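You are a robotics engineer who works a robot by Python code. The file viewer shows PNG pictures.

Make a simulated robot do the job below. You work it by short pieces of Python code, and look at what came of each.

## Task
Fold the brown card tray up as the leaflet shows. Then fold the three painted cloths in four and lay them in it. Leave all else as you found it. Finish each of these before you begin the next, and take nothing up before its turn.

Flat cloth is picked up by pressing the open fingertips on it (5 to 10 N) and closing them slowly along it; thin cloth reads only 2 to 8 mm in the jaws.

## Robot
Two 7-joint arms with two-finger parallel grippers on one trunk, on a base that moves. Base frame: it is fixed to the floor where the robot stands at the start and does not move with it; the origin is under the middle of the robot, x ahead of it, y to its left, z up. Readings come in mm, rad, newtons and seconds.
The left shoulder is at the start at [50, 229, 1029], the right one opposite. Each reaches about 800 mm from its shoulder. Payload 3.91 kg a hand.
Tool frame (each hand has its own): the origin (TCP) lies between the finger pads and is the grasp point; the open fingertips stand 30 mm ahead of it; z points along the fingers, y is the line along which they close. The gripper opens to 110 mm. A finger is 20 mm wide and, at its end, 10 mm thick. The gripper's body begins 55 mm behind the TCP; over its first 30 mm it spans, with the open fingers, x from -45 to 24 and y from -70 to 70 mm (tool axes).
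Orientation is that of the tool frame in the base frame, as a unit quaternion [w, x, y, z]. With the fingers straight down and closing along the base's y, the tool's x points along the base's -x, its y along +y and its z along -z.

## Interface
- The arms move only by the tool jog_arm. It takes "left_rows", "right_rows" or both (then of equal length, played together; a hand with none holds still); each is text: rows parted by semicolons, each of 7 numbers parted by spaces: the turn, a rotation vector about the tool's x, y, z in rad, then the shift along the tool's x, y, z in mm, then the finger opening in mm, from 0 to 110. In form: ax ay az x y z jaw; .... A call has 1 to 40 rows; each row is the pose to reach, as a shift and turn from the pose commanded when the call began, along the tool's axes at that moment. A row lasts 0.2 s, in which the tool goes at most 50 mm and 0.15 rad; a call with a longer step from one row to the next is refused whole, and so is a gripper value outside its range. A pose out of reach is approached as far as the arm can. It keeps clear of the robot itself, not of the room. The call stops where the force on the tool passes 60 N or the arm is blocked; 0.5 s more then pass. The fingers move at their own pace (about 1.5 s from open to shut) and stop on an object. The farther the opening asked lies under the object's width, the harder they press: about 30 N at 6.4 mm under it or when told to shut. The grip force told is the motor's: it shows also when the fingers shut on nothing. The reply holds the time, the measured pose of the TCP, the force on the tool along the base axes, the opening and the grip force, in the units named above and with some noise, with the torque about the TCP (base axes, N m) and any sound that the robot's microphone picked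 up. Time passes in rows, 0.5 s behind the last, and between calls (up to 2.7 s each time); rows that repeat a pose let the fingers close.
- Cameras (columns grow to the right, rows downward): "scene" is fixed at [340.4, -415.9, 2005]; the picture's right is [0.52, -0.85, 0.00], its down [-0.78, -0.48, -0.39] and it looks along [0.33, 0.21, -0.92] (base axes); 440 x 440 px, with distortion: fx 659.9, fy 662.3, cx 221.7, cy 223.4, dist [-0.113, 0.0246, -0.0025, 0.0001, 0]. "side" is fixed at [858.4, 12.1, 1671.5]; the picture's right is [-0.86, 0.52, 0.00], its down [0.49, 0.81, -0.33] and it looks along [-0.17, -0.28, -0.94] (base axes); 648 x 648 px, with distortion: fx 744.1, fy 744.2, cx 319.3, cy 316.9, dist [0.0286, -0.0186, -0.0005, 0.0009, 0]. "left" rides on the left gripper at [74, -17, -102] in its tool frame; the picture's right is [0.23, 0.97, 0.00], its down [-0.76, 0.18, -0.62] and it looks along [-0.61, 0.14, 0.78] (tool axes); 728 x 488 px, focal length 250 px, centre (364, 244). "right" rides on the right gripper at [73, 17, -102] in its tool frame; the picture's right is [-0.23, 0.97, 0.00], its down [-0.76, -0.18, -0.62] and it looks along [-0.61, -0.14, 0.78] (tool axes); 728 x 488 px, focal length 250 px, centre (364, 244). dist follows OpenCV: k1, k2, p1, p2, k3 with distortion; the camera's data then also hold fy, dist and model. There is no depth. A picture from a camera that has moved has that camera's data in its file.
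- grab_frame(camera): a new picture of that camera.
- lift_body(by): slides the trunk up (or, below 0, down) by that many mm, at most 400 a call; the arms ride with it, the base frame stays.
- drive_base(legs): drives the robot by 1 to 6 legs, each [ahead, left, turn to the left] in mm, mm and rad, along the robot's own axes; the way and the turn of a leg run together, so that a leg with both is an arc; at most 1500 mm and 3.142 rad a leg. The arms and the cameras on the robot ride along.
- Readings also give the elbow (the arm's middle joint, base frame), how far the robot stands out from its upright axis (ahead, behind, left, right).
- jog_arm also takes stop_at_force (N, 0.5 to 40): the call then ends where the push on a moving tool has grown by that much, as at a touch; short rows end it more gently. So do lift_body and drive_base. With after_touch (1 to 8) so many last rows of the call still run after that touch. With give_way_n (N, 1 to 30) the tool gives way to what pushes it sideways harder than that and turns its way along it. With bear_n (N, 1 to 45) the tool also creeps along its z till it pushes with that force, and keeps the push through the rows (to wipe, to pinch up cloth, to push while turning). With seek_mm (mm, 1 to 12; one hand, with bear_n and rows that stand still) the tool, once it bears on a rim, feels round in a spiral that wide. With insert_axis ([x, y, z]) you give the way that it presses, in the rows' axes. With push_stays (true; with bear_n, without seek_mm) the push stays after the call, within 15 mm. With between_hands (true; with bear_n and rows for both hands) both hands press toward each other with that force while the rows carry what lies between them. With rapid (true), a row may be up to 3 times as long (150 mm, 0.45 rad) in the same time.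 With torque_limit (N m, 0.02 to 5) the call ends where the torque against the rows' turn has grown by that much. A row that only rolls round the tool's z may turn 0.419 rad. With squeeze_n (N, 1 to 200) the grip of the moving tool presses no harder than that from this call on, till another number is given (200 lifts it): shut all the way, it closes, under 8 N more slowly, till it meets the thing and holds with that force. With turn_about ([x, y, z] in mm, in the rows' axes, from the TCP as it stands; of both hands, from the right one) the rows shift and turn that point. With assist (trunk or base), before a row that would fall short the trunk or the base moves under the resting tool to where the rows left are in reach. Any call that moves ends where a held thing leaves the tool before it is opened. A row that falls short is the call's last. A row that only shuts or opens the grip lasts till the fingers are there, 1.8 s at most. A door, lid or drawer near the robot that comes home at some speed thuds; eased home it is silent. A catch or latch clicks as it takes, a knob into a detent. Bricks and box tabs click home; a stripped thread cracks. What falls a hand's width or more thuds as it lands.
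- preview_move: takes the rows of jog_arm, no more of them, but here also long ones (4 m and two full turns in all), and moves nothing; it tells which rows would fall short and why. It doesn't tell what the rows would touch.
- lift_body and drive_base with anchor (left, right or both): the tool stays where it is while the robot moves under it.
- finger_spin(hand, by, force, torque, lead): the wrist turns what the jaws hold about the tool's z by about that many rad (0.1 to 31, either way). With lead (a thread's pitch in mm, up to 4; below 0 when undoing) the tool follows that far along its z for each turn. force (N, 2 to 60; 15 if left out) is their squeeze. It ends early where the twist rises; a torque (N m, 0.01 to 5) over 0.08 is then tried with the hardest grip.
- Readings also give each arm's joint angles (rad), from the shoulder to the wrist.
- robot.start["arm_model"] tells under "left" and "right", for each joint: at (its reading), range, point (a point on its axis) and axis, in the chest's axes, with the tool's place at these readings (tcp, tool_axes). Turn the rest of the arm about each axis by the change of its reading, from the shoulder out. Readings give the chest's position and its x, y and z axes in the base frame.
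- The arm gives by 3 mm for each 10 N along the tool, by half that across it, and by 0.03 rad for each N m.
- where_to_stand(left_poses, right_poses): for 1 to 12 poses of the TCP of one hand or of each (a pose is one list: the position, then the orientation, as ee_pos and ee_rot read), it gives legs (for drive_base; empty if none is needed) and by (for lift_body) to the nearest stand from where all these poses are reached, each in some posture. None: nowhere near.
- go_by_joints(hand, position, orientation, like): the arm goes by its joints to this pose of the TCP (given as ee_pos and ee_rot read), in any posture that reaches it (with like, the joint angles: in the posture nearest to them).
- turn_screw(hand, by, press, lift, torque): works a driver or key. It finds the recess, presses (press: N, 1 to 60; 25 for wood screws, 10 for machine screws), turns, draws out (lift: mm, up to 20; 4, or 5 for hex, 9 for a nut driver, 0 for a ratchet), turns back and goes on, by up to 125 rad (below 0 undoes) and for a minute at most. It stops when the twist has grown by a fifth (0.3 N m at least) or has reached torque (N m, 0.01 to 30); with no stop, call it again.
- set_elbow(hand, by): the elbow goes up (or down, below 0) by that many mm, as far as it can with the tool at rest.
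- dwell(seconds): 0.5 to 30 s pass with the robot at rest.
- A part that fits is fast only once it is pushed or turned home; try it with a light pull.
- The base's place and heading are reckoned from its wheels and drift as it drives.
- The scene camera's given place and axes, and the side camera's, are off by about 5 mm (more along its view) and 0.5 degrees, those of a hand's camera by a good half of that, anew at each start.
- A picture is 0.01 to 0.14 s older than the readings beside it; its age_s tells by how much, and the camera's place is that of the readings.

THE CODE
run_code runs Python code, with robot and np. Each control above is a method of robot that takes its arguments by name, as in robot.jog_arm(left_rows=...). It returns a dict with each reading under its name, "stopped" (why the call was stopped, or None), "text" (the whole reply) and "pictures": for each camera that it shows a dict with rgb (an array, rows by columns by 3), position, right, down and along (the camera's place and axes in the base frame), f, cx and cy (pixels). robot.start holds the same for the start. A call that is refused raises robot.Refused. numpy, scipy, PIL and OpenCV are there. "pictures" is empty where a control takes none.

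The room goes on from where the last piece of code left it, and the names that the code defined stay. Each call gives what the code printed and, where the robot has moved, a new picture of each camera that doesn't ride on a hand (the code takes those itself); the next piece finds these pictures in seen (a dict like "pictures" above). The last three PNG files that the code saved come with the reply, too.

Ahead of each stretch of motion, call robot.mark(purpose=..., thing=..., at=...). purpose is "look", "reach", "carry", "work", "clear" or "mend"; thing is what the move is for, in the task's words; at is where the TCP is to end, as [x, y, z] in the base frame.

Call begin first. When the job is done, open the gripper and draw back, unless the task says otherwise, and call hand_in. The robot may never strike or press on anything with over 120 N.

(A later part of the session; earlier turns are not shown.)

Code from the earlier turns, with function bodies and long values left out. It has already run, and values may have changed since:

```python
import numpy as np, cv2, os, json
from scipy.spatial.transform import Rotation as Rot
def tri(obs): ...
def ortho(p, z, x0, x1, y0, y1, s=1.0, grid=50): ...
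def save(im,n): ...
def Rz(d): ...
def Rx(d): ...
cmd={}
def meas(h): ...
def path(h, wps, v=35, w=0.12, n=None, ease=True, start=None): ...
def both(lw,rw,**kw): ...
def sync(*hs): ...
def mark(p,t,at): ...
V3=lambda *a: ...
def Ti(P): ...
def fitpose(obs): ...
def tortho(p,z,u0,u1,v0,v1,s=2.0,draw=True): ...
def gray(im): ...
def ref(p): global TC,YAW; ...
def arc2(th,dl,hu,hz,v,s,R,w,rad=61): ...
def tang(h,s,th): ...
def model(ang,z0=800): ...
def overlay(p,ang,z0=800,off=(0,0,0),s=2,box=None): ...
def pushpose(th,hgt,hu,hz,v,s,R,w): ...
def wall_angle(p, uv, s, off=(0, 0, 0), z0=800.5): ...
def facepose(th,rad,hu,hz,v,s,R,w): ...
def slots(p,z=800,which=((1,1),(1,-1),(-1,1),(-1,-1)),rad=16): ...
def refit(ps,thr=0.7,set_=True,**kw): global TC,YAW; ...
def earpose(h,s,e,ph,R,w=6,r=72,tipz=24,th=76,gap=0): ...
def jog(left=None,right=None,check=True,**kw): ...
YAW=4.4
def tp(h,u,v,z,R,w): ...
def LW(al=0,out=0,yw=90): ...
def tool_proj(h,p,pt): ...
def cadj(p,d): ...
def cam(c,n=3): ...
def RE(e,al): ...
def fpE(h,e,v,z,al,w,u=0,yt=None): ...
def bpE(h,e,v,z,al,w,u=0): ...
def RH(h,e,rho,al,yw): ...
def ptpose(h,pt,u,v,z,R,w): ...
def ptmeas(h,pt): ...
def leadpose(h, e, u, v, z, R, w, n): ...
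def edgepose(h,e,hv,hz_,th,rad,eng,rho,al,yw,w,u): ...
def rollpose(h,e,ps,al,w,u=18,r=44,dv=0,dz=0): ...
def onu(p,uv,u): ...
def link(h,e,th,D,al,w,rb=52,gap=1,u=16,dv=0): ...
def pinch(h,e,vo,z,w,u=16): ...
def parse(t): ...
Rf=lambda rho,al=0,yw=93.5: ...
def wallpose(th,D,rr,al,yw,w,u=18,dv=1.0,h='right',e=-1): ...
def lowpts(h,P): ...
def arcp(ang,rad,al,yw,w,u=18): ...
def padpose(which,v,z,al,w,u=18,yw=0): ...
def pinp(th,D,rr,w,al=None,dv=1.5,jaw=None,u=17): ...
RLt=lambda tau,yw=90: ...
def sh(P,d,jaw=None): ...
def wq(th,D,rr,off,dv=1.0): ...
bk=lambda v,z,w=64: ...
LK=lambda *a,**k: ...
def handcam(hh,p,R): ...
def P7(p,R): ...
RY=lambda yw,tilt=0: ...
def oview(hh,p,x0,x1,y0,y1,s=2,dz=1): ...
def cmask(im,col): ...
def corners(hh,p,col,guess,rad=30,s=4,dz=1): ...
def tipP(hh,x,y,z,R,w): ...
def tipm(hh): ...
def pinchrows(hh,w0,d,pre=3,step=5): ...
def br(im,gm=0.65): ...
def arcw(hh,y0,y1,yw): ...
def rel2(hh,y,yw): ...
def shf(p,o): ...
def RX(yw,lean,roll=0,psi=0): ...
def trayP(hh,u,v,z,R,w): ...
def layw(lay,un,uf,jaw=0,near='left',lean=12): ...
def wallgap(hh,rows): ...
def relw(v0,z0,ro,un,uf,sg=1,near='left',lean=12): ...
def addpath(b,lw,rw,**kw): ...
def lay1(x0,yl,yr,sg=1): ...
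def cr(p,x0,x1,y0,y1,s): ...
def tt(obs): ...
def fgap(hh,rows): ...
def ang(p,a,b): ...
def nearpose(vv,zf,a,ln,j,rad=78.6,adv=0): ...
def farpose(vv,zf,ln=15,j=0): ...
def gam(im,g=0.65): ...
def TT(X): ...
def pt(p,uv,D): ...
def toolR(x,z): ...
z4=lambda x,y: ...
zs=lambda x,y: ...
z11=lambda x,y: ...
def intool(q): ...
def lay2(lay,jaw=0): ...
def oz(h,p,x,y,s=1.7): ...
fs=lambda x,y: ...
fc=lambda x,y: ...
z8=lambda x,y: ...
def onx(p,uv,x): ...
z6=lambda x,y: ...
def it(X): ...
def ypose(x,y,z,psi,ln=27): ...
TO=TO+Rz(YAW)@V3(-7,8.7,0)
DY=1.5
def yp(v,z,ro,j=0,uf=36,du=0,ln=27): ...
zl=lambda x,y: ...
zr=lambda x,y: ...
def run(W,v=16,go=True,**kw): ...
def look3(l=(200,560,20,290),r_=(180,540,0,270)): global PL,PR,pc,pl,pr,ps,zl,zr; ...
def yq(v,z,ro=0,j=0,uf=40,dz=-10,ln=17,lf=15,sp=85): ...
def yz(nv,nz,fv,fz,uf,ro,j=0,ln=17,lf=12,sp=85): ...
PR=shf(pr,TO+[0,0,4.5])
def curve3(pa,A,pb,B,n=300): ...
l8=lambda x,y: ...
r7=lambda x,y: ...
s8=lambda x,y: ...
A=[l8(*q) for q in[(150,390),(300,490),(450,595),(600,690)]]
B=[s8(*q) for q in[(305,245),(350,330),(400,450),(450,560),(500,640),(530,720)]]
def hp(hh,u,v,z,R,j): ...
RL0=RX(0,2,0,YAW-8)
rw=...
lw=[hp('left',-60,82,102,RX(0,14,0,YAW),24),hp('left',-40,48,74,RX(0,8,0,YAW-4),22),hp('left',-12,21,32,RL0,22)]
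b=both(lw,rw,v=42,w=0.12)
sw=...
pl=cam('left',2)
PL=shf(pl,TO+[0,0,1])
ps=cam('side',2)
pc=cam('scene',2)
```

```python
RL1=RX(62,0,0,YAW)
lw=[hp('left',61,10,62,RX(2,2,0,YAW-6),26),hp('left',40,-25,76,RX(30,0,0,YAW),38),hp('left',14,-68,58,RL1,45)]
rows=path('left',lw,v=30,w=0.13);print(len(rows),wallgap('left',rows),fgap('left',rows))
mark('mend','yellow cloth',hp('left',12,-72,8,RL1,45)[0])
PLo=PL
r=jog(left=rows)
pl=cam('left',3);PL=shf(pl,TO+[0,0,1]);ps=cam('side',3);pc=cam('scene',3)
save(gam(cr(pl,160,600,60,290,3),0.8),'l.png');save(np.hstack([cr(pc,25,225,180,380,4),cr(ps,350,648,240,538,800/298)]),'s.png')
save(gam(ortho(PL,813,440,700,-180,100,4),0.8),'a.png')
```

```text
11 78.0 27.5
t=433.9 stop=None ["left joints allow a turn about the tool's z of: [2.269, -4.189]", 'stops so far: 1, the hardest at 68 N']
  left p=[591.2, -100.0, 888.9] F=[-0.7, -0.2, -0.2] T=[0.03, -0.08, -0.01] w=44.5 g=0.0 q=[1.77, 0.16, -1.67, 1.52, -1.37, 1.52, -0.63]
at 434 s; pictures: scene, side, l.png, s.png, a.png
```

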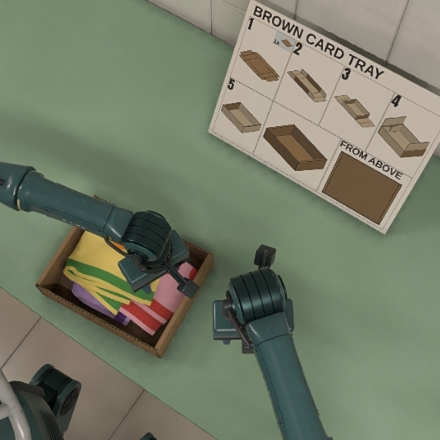

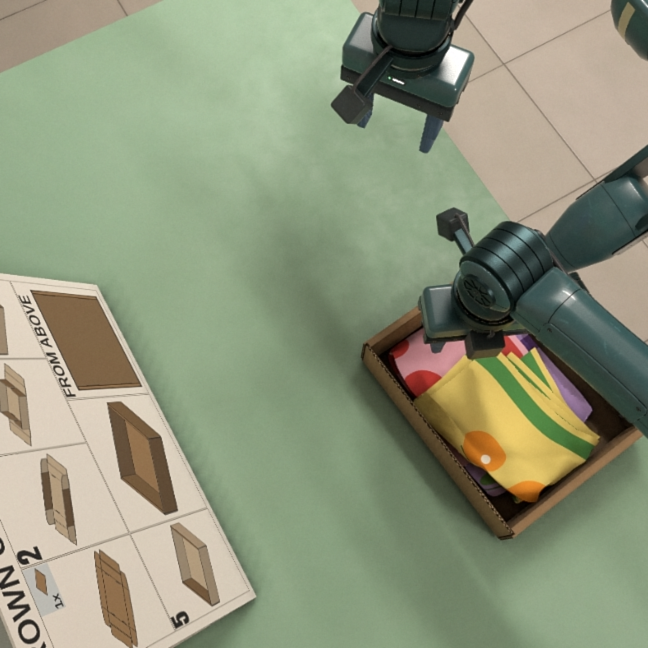

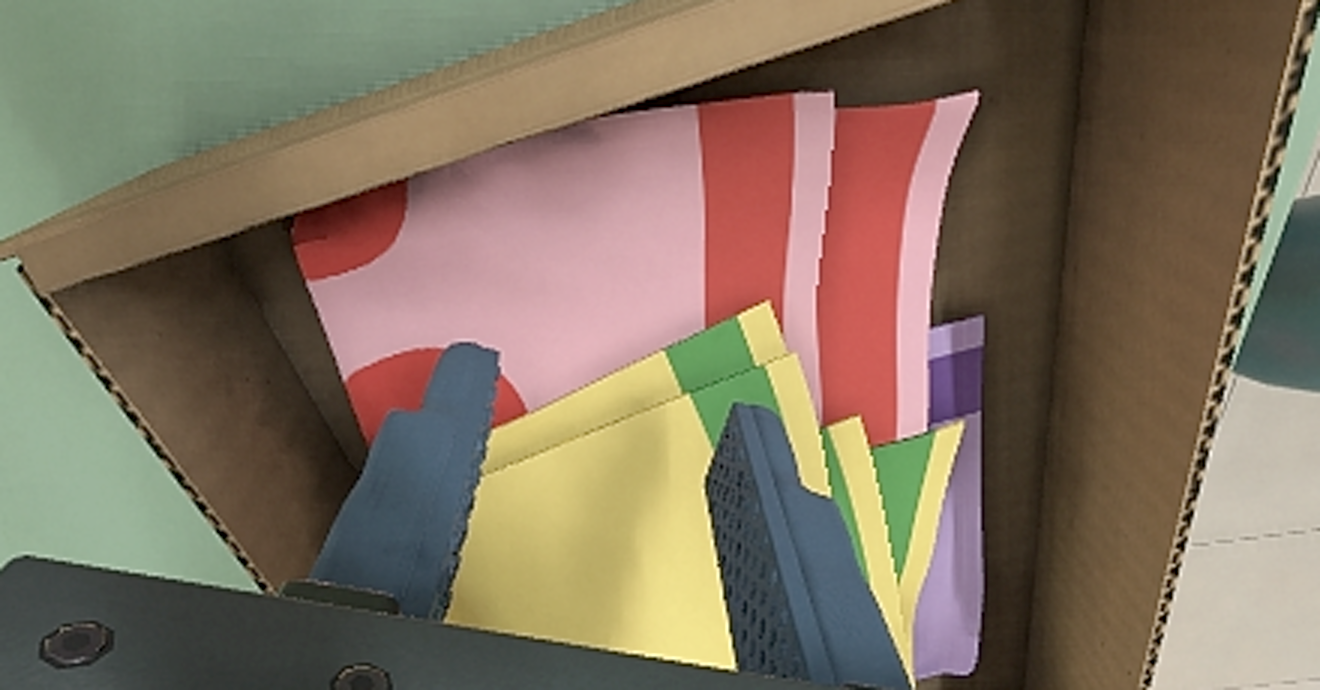

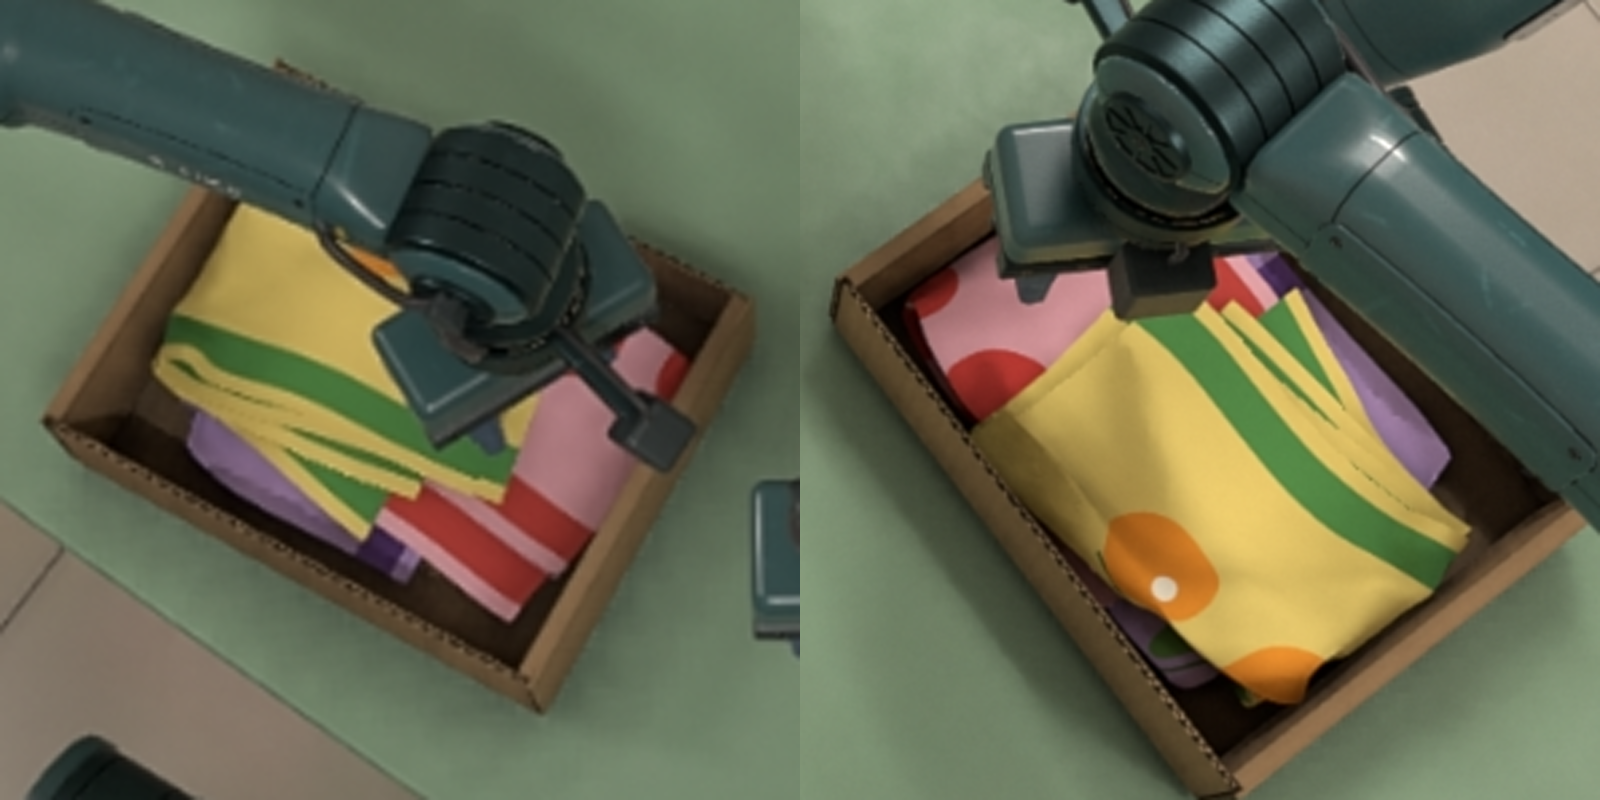

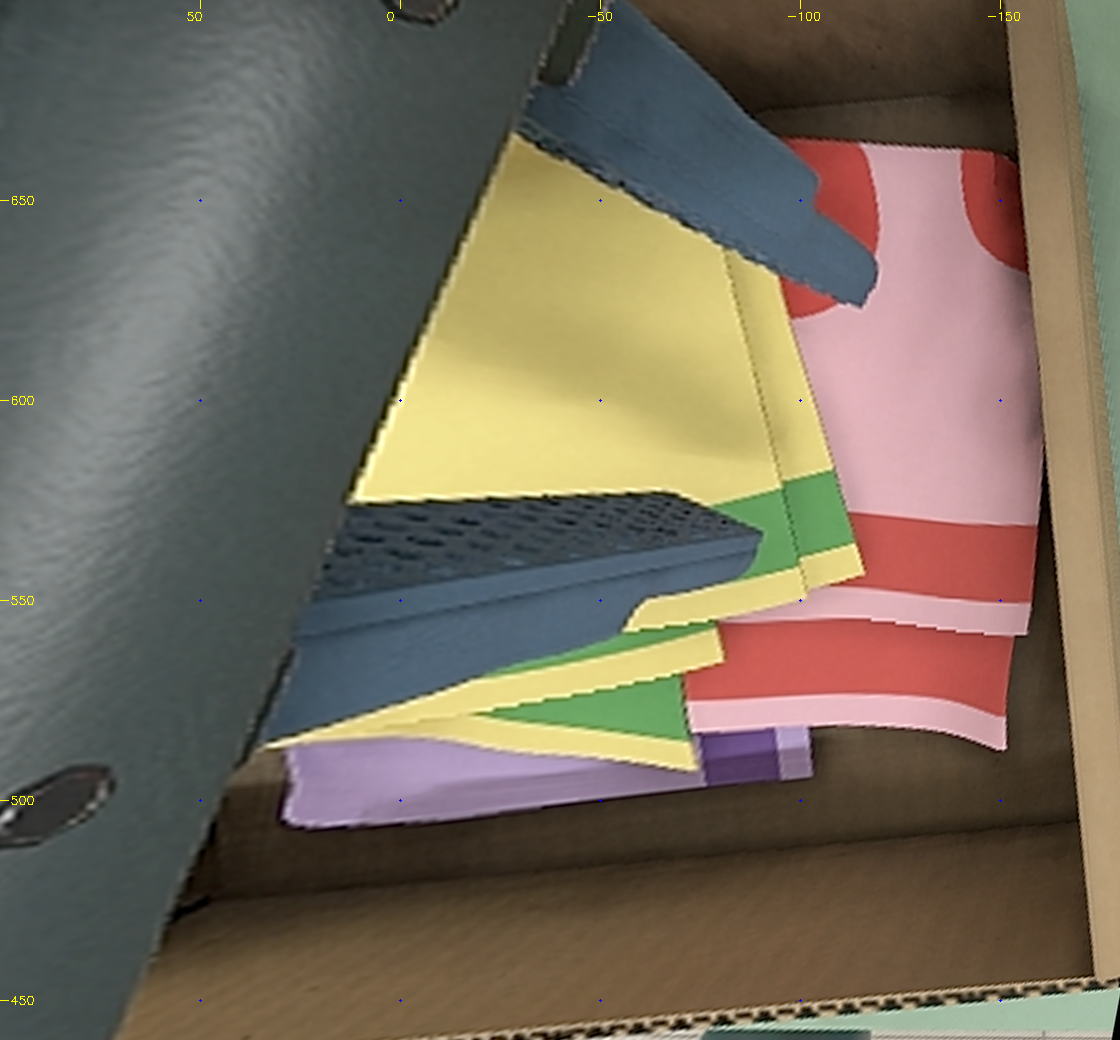

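```python
c=Ti(V3(595.2,-121,0));RL2=RL1@Rx(-1.3);print(c)
rows=path('left',[hp('left',c[0],c[1],24,RL2,45),hp('left',c[0],c[1],10,RL2,45)],v=16)
r=jog(left=rows,stop_at_force=6) if False else jog(left=rows)
T0=(np.array(r['left_ft_force']),np.array(r['left_torque']))
r=jog(left=[cmd['left']]*8,bear_n=6)
dF=np.array(r['left_ft_force'])-T0[0];dT=np.array(r['left_torque'])-T0[1];R=meas('left')[1]
print('F',dF,'T about tool x',dT@R[:,0],'cop along y',1000*(R.T@dT)[0]/(R.T@dF)[2],np.round(Ti(tipm('left')-TO),1))
pl=cam('left',3);PL=shf(pl,TO+[0,0,1])
save(gam(cr(pl,160,600,60,290,3),0.8),'l.png')
```

```text
[ 14.9304268 -72.956988    0.       ]
t=435.2 stop=None ["left joints allow a turn about the tool's z of: [2.269, -4.014]", 'stops so far: 1, the hardest at 68 N']
  left p=[593.1, -105.1, 840.8] F=[-0.6, -0.3, -0.2] T=[0.05, -0.07, -0.01] w=44.5 g=0.0 q=[1.69, 0.13, -1.73, 1.49, -1.42, 1.46, -0.64]
t=437.0 stop=None ["left joints allow a turn about the tool's z of: [2.269, -3.665]", 'stops so far: 1, the hardest at 68 N']
  left p=[593.1, -105.5, 835.7] F=[-1.1, 0.3, 6.5] T=[0.15, 0.01, -0.04] w=44.6 g=0.4 q=[1.68, 0.13, -1.73, 1.49, -1.43, 1.46, -0.64]
F [-0.5  0.6  6.7] T about tool x -0.11338999720145523 cop along y 16.97832034937618 [ 15.3 -73.1   7.2]
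at 437 s; pictures: scene, side, l.png
```

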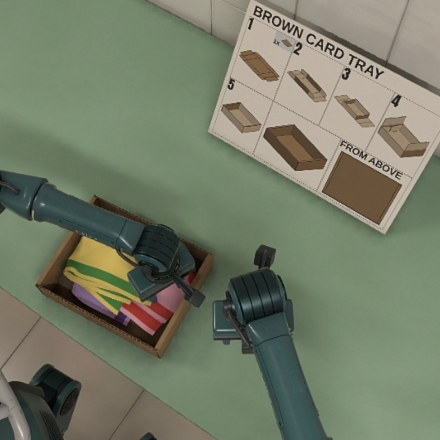

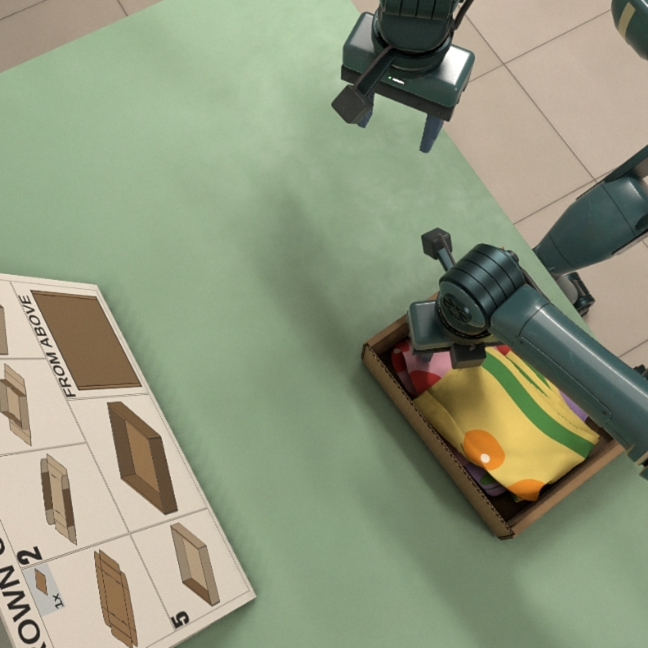

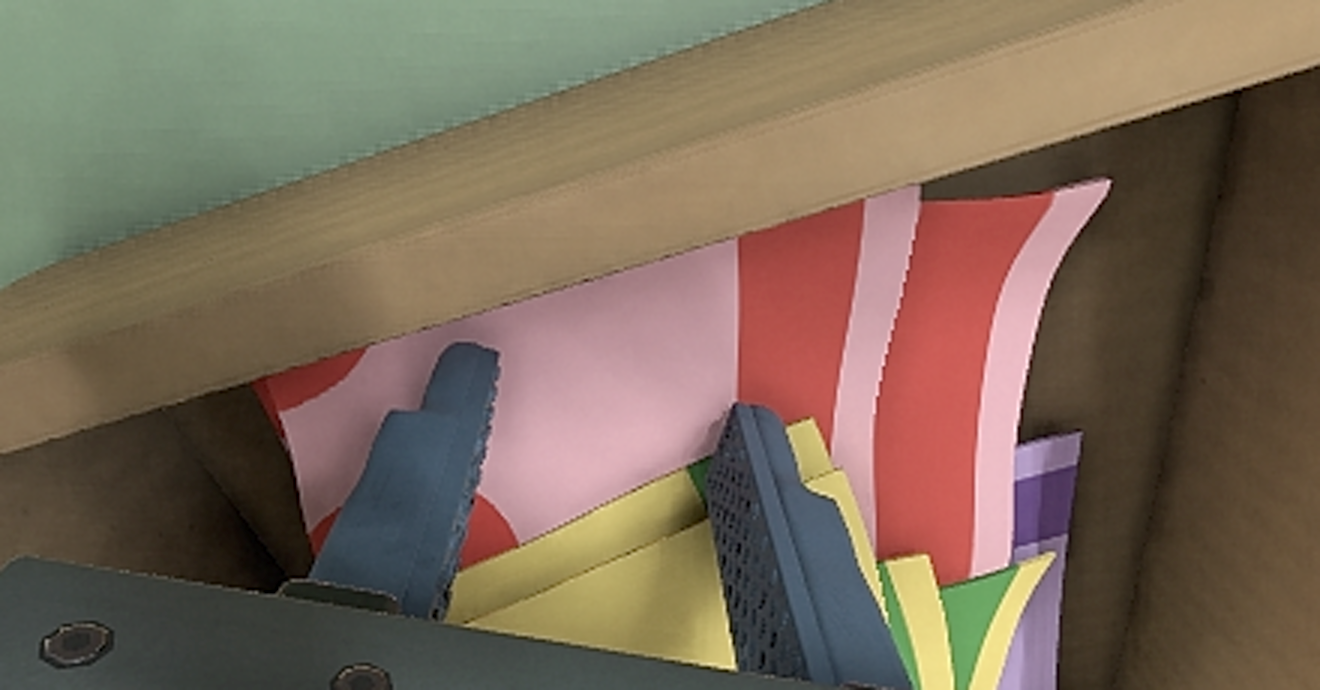

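```python
sync('left');p0,R0_,_=cmd['left'];d=R0_[:,1].copy();d[2]=0;d/=np.linalg.norm(d)
tip0=p0+30*R0_[:,2];R1_=R0_@Rx(-0.7)
def prow(w,R=R1_,w0=45): return (tip0+d*(w-w0)/2-30*R[:,2],R,w)
r=jog(left=[prow(45),prow(45),prow(50),prow(55),prow(60),prow(60)],bear_n=6)
dF=np.array(r['left_ft_force'])-T0[0];dT=np.array(r['left_torque'])-T0[1];R=meas('left')[1]
print('F',dF,'cop along y',1000*(R.T@dT)[0]/(R.T@dF)[2],np.round(Ti(tipm('left')-TO),1))
PLo=PL;pl=cam('left',3);PL=shf(pl,TO+[0,0,1])
save(gam(cr(pl,160,600,60,290,3),0.8),'l.png')
save(gam(np.hstack([ortho(PLo,808,480,680,-170,-20,4),ortho(PL,808,480,680,-170,-20,4)]),0.8),'a.png')
```

```text
t=438.4 stop=None ["left joints allow a turn about the tool's z of: [2.269, -3.665]", 'stops so far: 1, the hardest at 68 N']
  left p=[587.4, -103.2, 835.9] F=[1.4, -1.8, 5.7] T=[0.1, -0.04, -0.03] w=59.2 g=0.0 q=[1.68, 0.14, -1.73, 1.52, -1.43, 1.45, -0.62]
F [ 2.  -1.5  5.9] cop along y 7.984465142165493 [  9.6 -70.5   7.4]
at 438 s; pictures: scene, side, l.png, a.png
```

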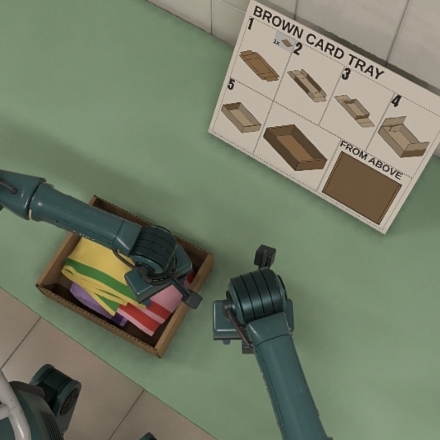

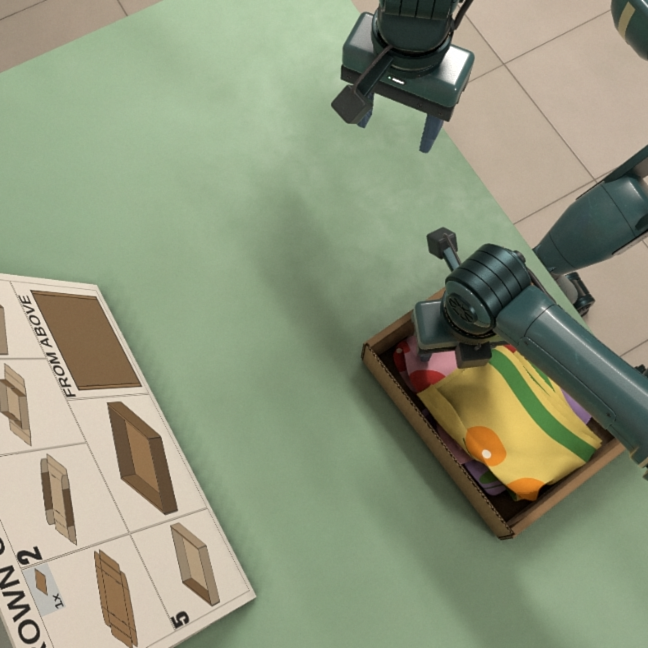

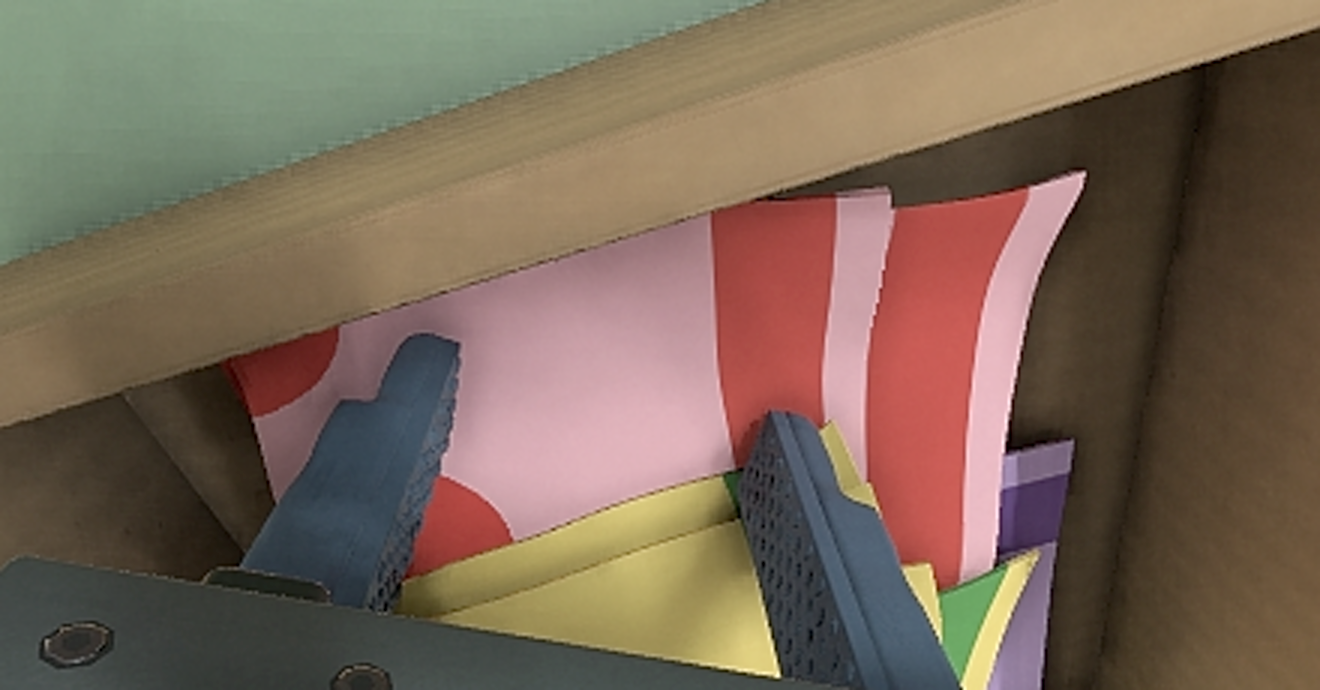

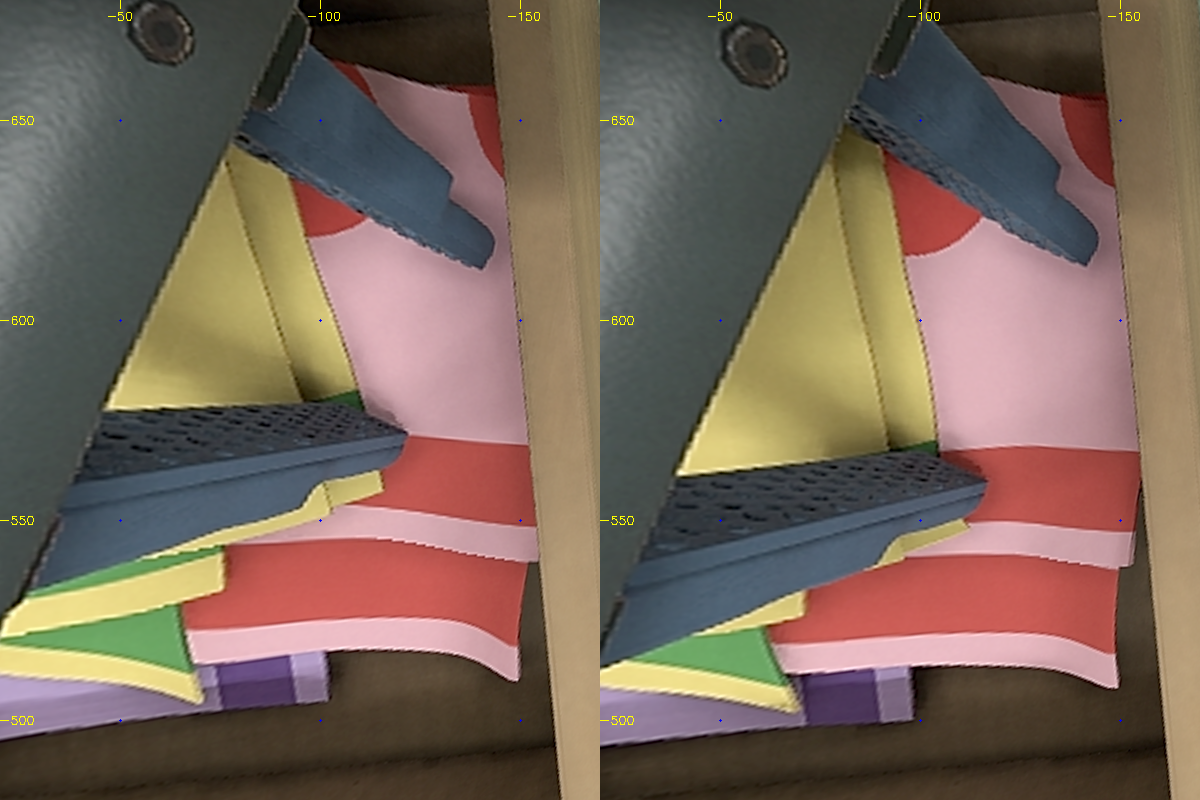

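```python
import inspect
pl=robot.grab_frame(camera="left")["pictures"]["left"]
pc=robot.grab_frame(camera="scene")["pictures"]["scene"]
ps=robot.grab_frame(camera="side")["pictures"]["side"]
from PIL import Image
Image.fromarray(pl["rgb"]).resize((1456,976),Image.LANCZOS).save("l.png")
Image.fromarray(np.hstack([cr(pc,25,225,180,380,4),cr(ps,350,648,240,538,800/298)])).save("s.png")
print(cmd, meas)
```

```text
{'left': [array([ 587.4, -103.2,  835.9]), array([[-4.03978540e-01, -9.14384630e-01, -2.64969497e-02],
       [-9.14768412e-01,  4.03818631e-01,  1.13695421e-02],
       [ 3.03827426e-04,  2.88316236e-02, -9.99584236e-01]]), 60], 'right': [array([ 561.99443947, -304.76030337, 1024.5       ]), array([[ 8.26330211e-01,  5.63185922e-01, -2.06847272e-17],
       [ 5.63185922e-01, -8.26330211e-01,  9.57733254e-19],
       [-3.50357847e-17, -2.23356334e-17, -1.00000000e+00]]), 60.0]} <function meas at 0x7fbd37407560>
at 438 s; pictures: l.png, s.png
```

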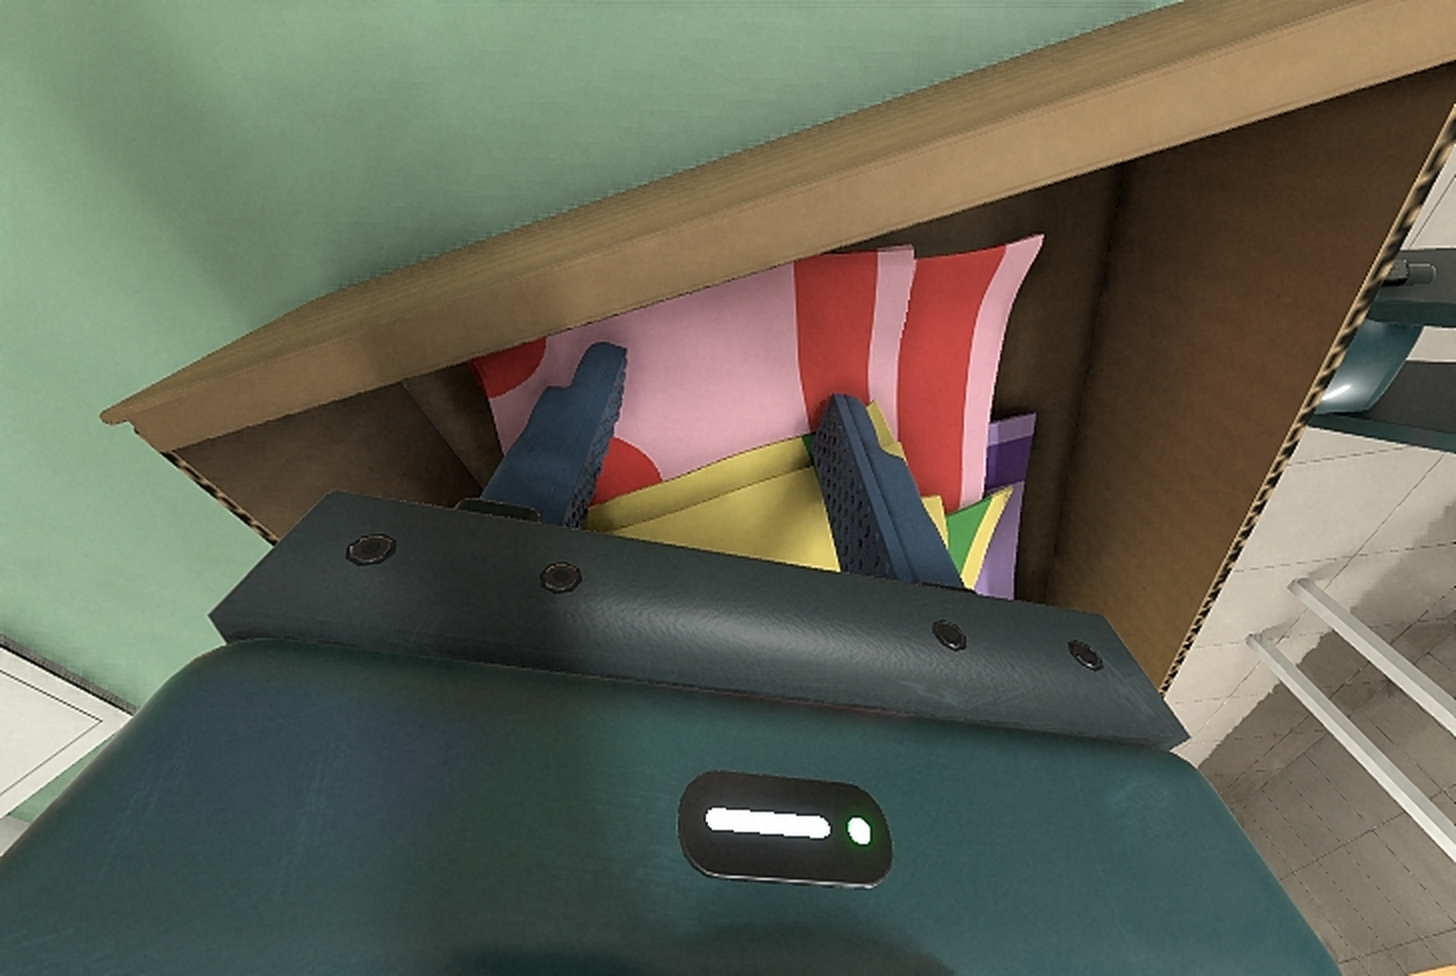

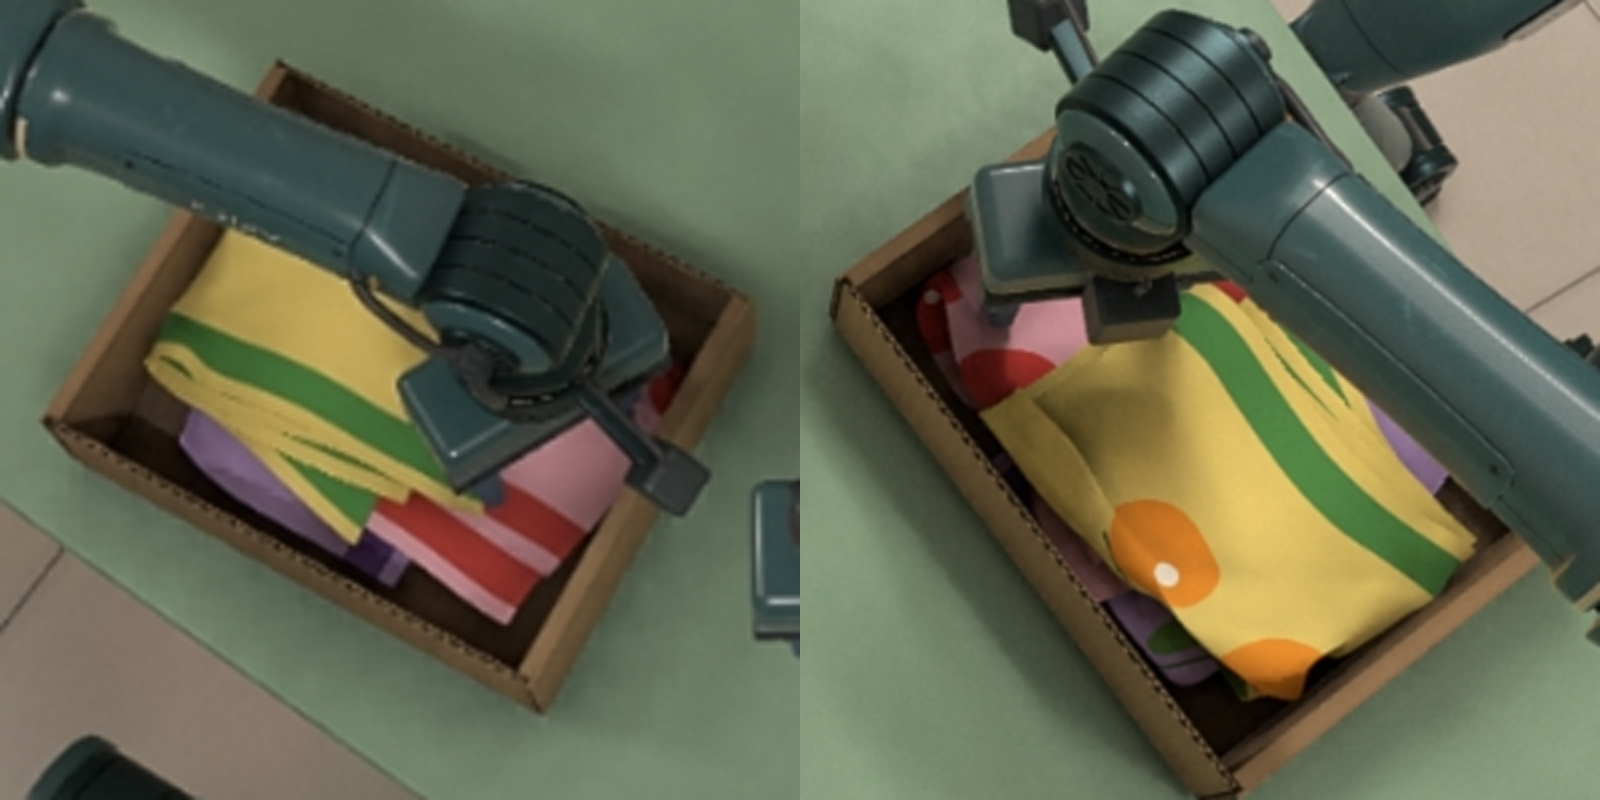

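```python
print(tip0,d,R1_,T0)
g=robot.grab_frame(camera="left")
print({k:v for k,v in g.items() if k not in('pictures',)})
print(r['text'] if isinstance(r,dict) else r)
```

```text
[ 592.50606884 -105.02792548  805.70959501] [-0.91479831  0.40391095  0.        ] [[-0.4040459  -0.91421433 -0.03096897]
 [-0.91471635  0.40356765  0.02066775]
 [-0.00639667  0.03667854 -0.99930664]] (array([-0.6, -0.3, -0.2]), array([ 0.05, -0.07, -0.01]))
{'stopped': None, 'text': 'taken', 'taken': ''}
time: 438.4
left_ee_pos: [587.4, -103.2, 835.9]
left_ee_rot: [-0.008, -0.546, 0.838, 0.012]
left_ft_force: [1.4, -1.8, 5.7]
left_torque: [0.1, -0.04, -0.03]
left_grip_width: 59.2
left_finger_force: 0.0
left_joint angles: [1.681, 0.145, -1.73, 1.517, -1.431, 1.452, -0.625]
left_elbow: [512.1, 182.0, 1064.0]
right_ee_pos: [561.9, -305.0, 1024.8]
right_ee_rot: [-0.002, 0.956, 0.293, -0.001]
right_ft_force: [0.4, 0.1, 0.1]
right_torque: [-0.03, 0.04, -0.01]
right_grip_width: 60.7
right_finger_force: 0.0
right_joint angles: [2.288, 0.873, -1.901, 1.82, -1.075, 1.691, 0.298]
right_elbow: [363.1, -526.0, 1169.1]
left joints allow a turn about the tool's z of: [2.269, -3.665]
trunk travel left (down, up): [-252.0, 251.0]
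robot x, y, heading: [149.9, -67.6, -0.008]
stands out: [510.0, 300.0, 310.0, 520.0]
chest position: [151.3, -69.9, 1033.1]
chest axes: [[1.0, -0.0085, 0.0003], [0.0085, 1.0, 0.0001], [-0.0003, -0.0001, 1.0]]
stops so far: 1, the hardest at 68 N
at 438 s; pictures: none, as the robot has not moved
```

```python
pl0,pc0,ps0=pl,pc,ps
p_,R_=meas('left')
R2_=R1_@Rot.from_rotvec([-np.radians(0.6),0,0]).as_matrix()
if R2_[2,1]<R1_[2,1]: R2_=R1_@Rot.from_rotvec([np.radians(0.6),0,0]).as_matrix()
print(R2_[2,1],R1_[2,1])
rows=[prow(w,R2_) for w in (64,68,72,76,80,80)]
print([x[0].round(1) for x in rows], wallgap('left',rows))
mark('work','yellow cloth',rows[-1][0])
r=jog(left=rows,bear_n=6); sync('left')
pl=cam('left',1);ps=cam('side',1);pc=cam('scene',1)
Image.fromarray(pl["rgb"]).resize((1456,976),Image.LANCZOS).save("l.png")
save(np.hstack([cr(pc,25,225,180,380,4),cr(ps,350,648,240,538,800/298)]),'s.png')
```

```text
0.04714105676619714 0.03667854444159245
[array([ 585. , -101.9,  835.7]), array([ 583.2, -101.1,  835.7]), array([ 581.4, -100.3,  835.7]), array([579.5, -99.5, 835.7]), array([577.7, -98.7, 835.7]), array([577.7, -98.7, 835.7])] 21.2
t=439.8 stop=None ["left joints allow a turn about the tool's z of: [2.269, -3.665]", 'stops so far: 1, the hardest at 68 N']
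  left p=[577.3, -98.9, 836.8] F=[1.5, -1.7, 5.6] T=[0.04, -0.04, -0.03] w=80.0 g=0.1 q=[1.68, 0.16, -1.73, 1.55, -1.42, 1.47, -0.6]
at 440 s; pictures: scene, side, l.png, s.png
```

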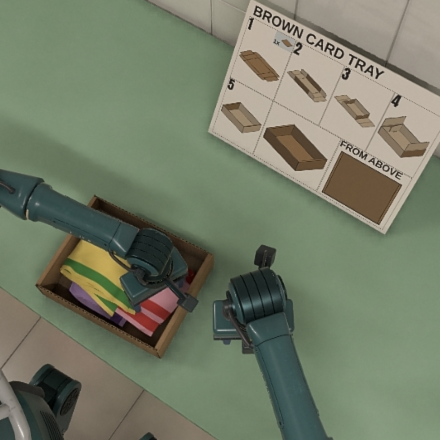

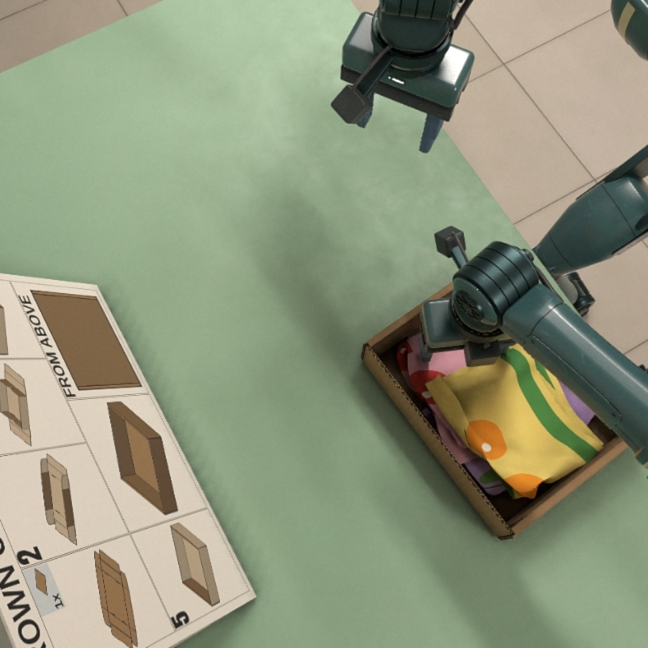

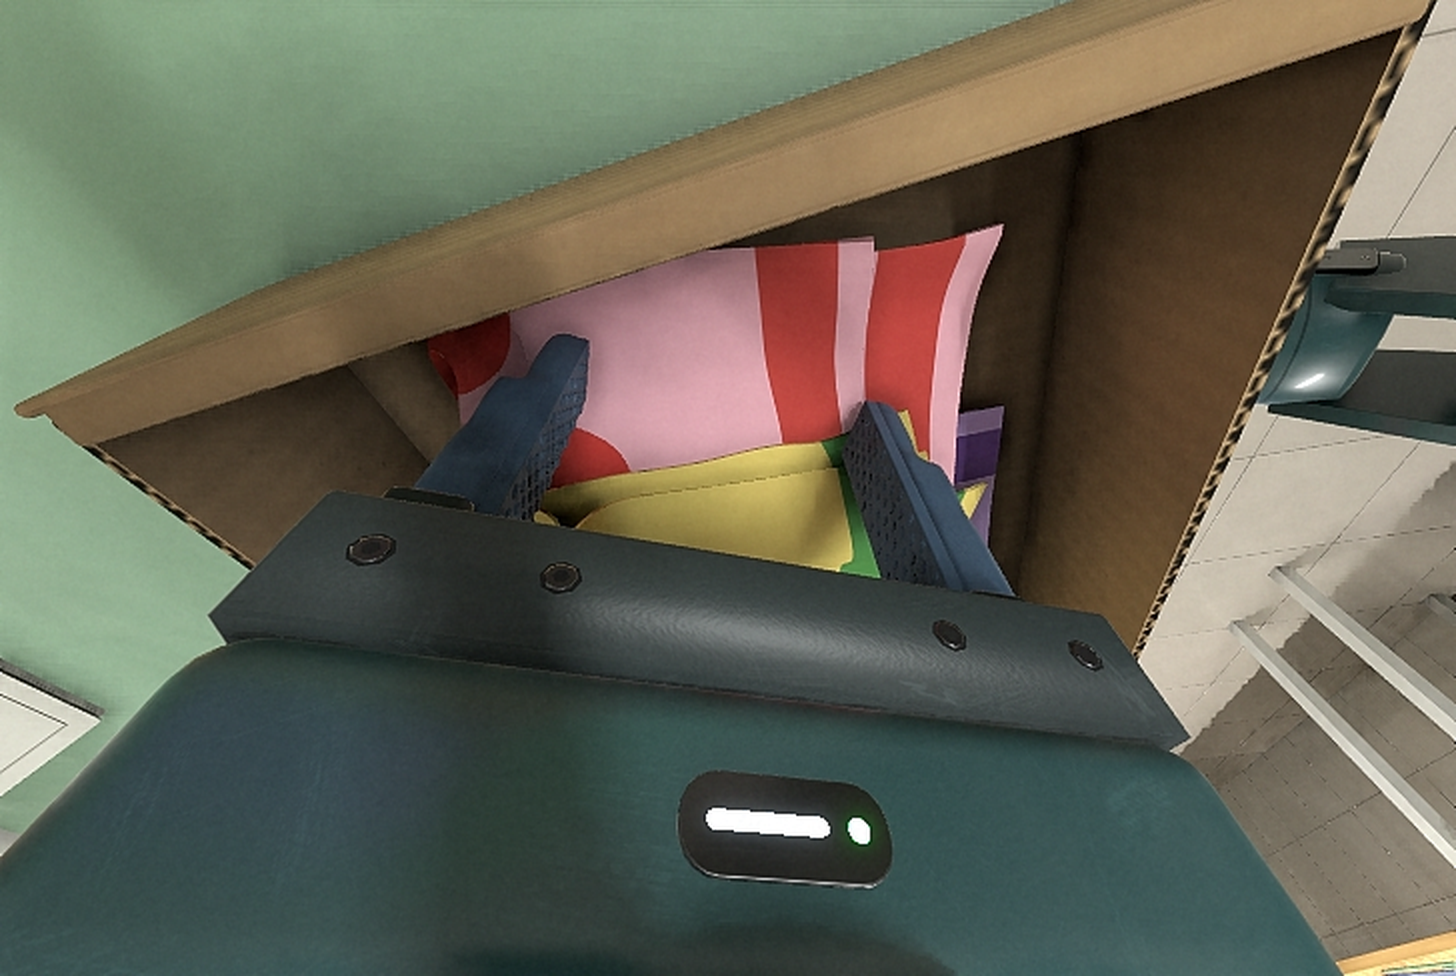

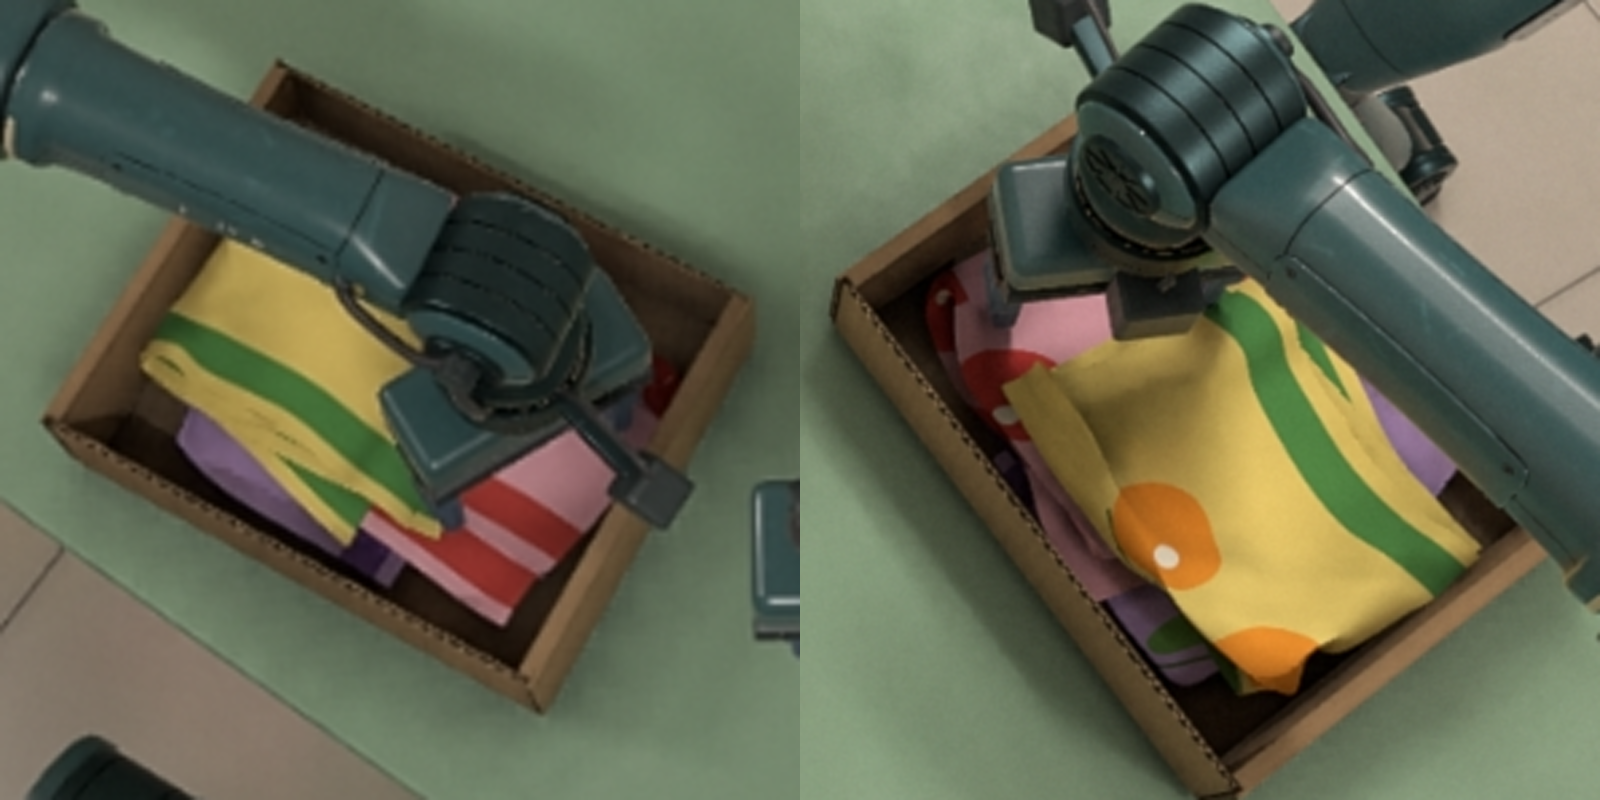

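```python
pl0,pc0,ps0=pl,pc,ps
rows=[prow(w,R2_) for w in (84,88,92,96,96)]
print([x[0].round(1) for x in rows], wallgap('left',rows))
mark('work','yellow cloth',rows[-1][0])
r=jog(left=rows,bear_n=6); sync('left')
pl=cam('left',1);ps=cam('side',1);pc=cam('scene',1)
Image.fromarray(pl["rgb"]).resize((1456,976),Image.LANCZOS).save("l.png")
save(np.hstack([cr(pc,25,225,180,380,4),cr(ps,350,648,240,538,800/298)]),'s.png')
```

```text
[array([575.9, -97.9, 835.7]), array([574.1, -97.1, 835.7]), array([572.2, -96.3, 835.7]), array([570.4, -95.5, 835.7]), array([570.4, -95.5, 835.7])] 21.2
t=441.3 stop=None ["left joints allow a turn about the tool's z of: [2.269, -3.665]", 'stops so far: 1, the hardest at 68 N']
  left p=[570.6, -95.6, 836.7] F=[0.4, -1.3, 5.5] T=[0.0, -0.17, -0.01] w=95.9 g=0.0 q=[1.69, 0.17, -1.73, 1.59, -1.42, 1.46, -0.58]
at 441 s; pictures: scene, side, l.png, s.png
```

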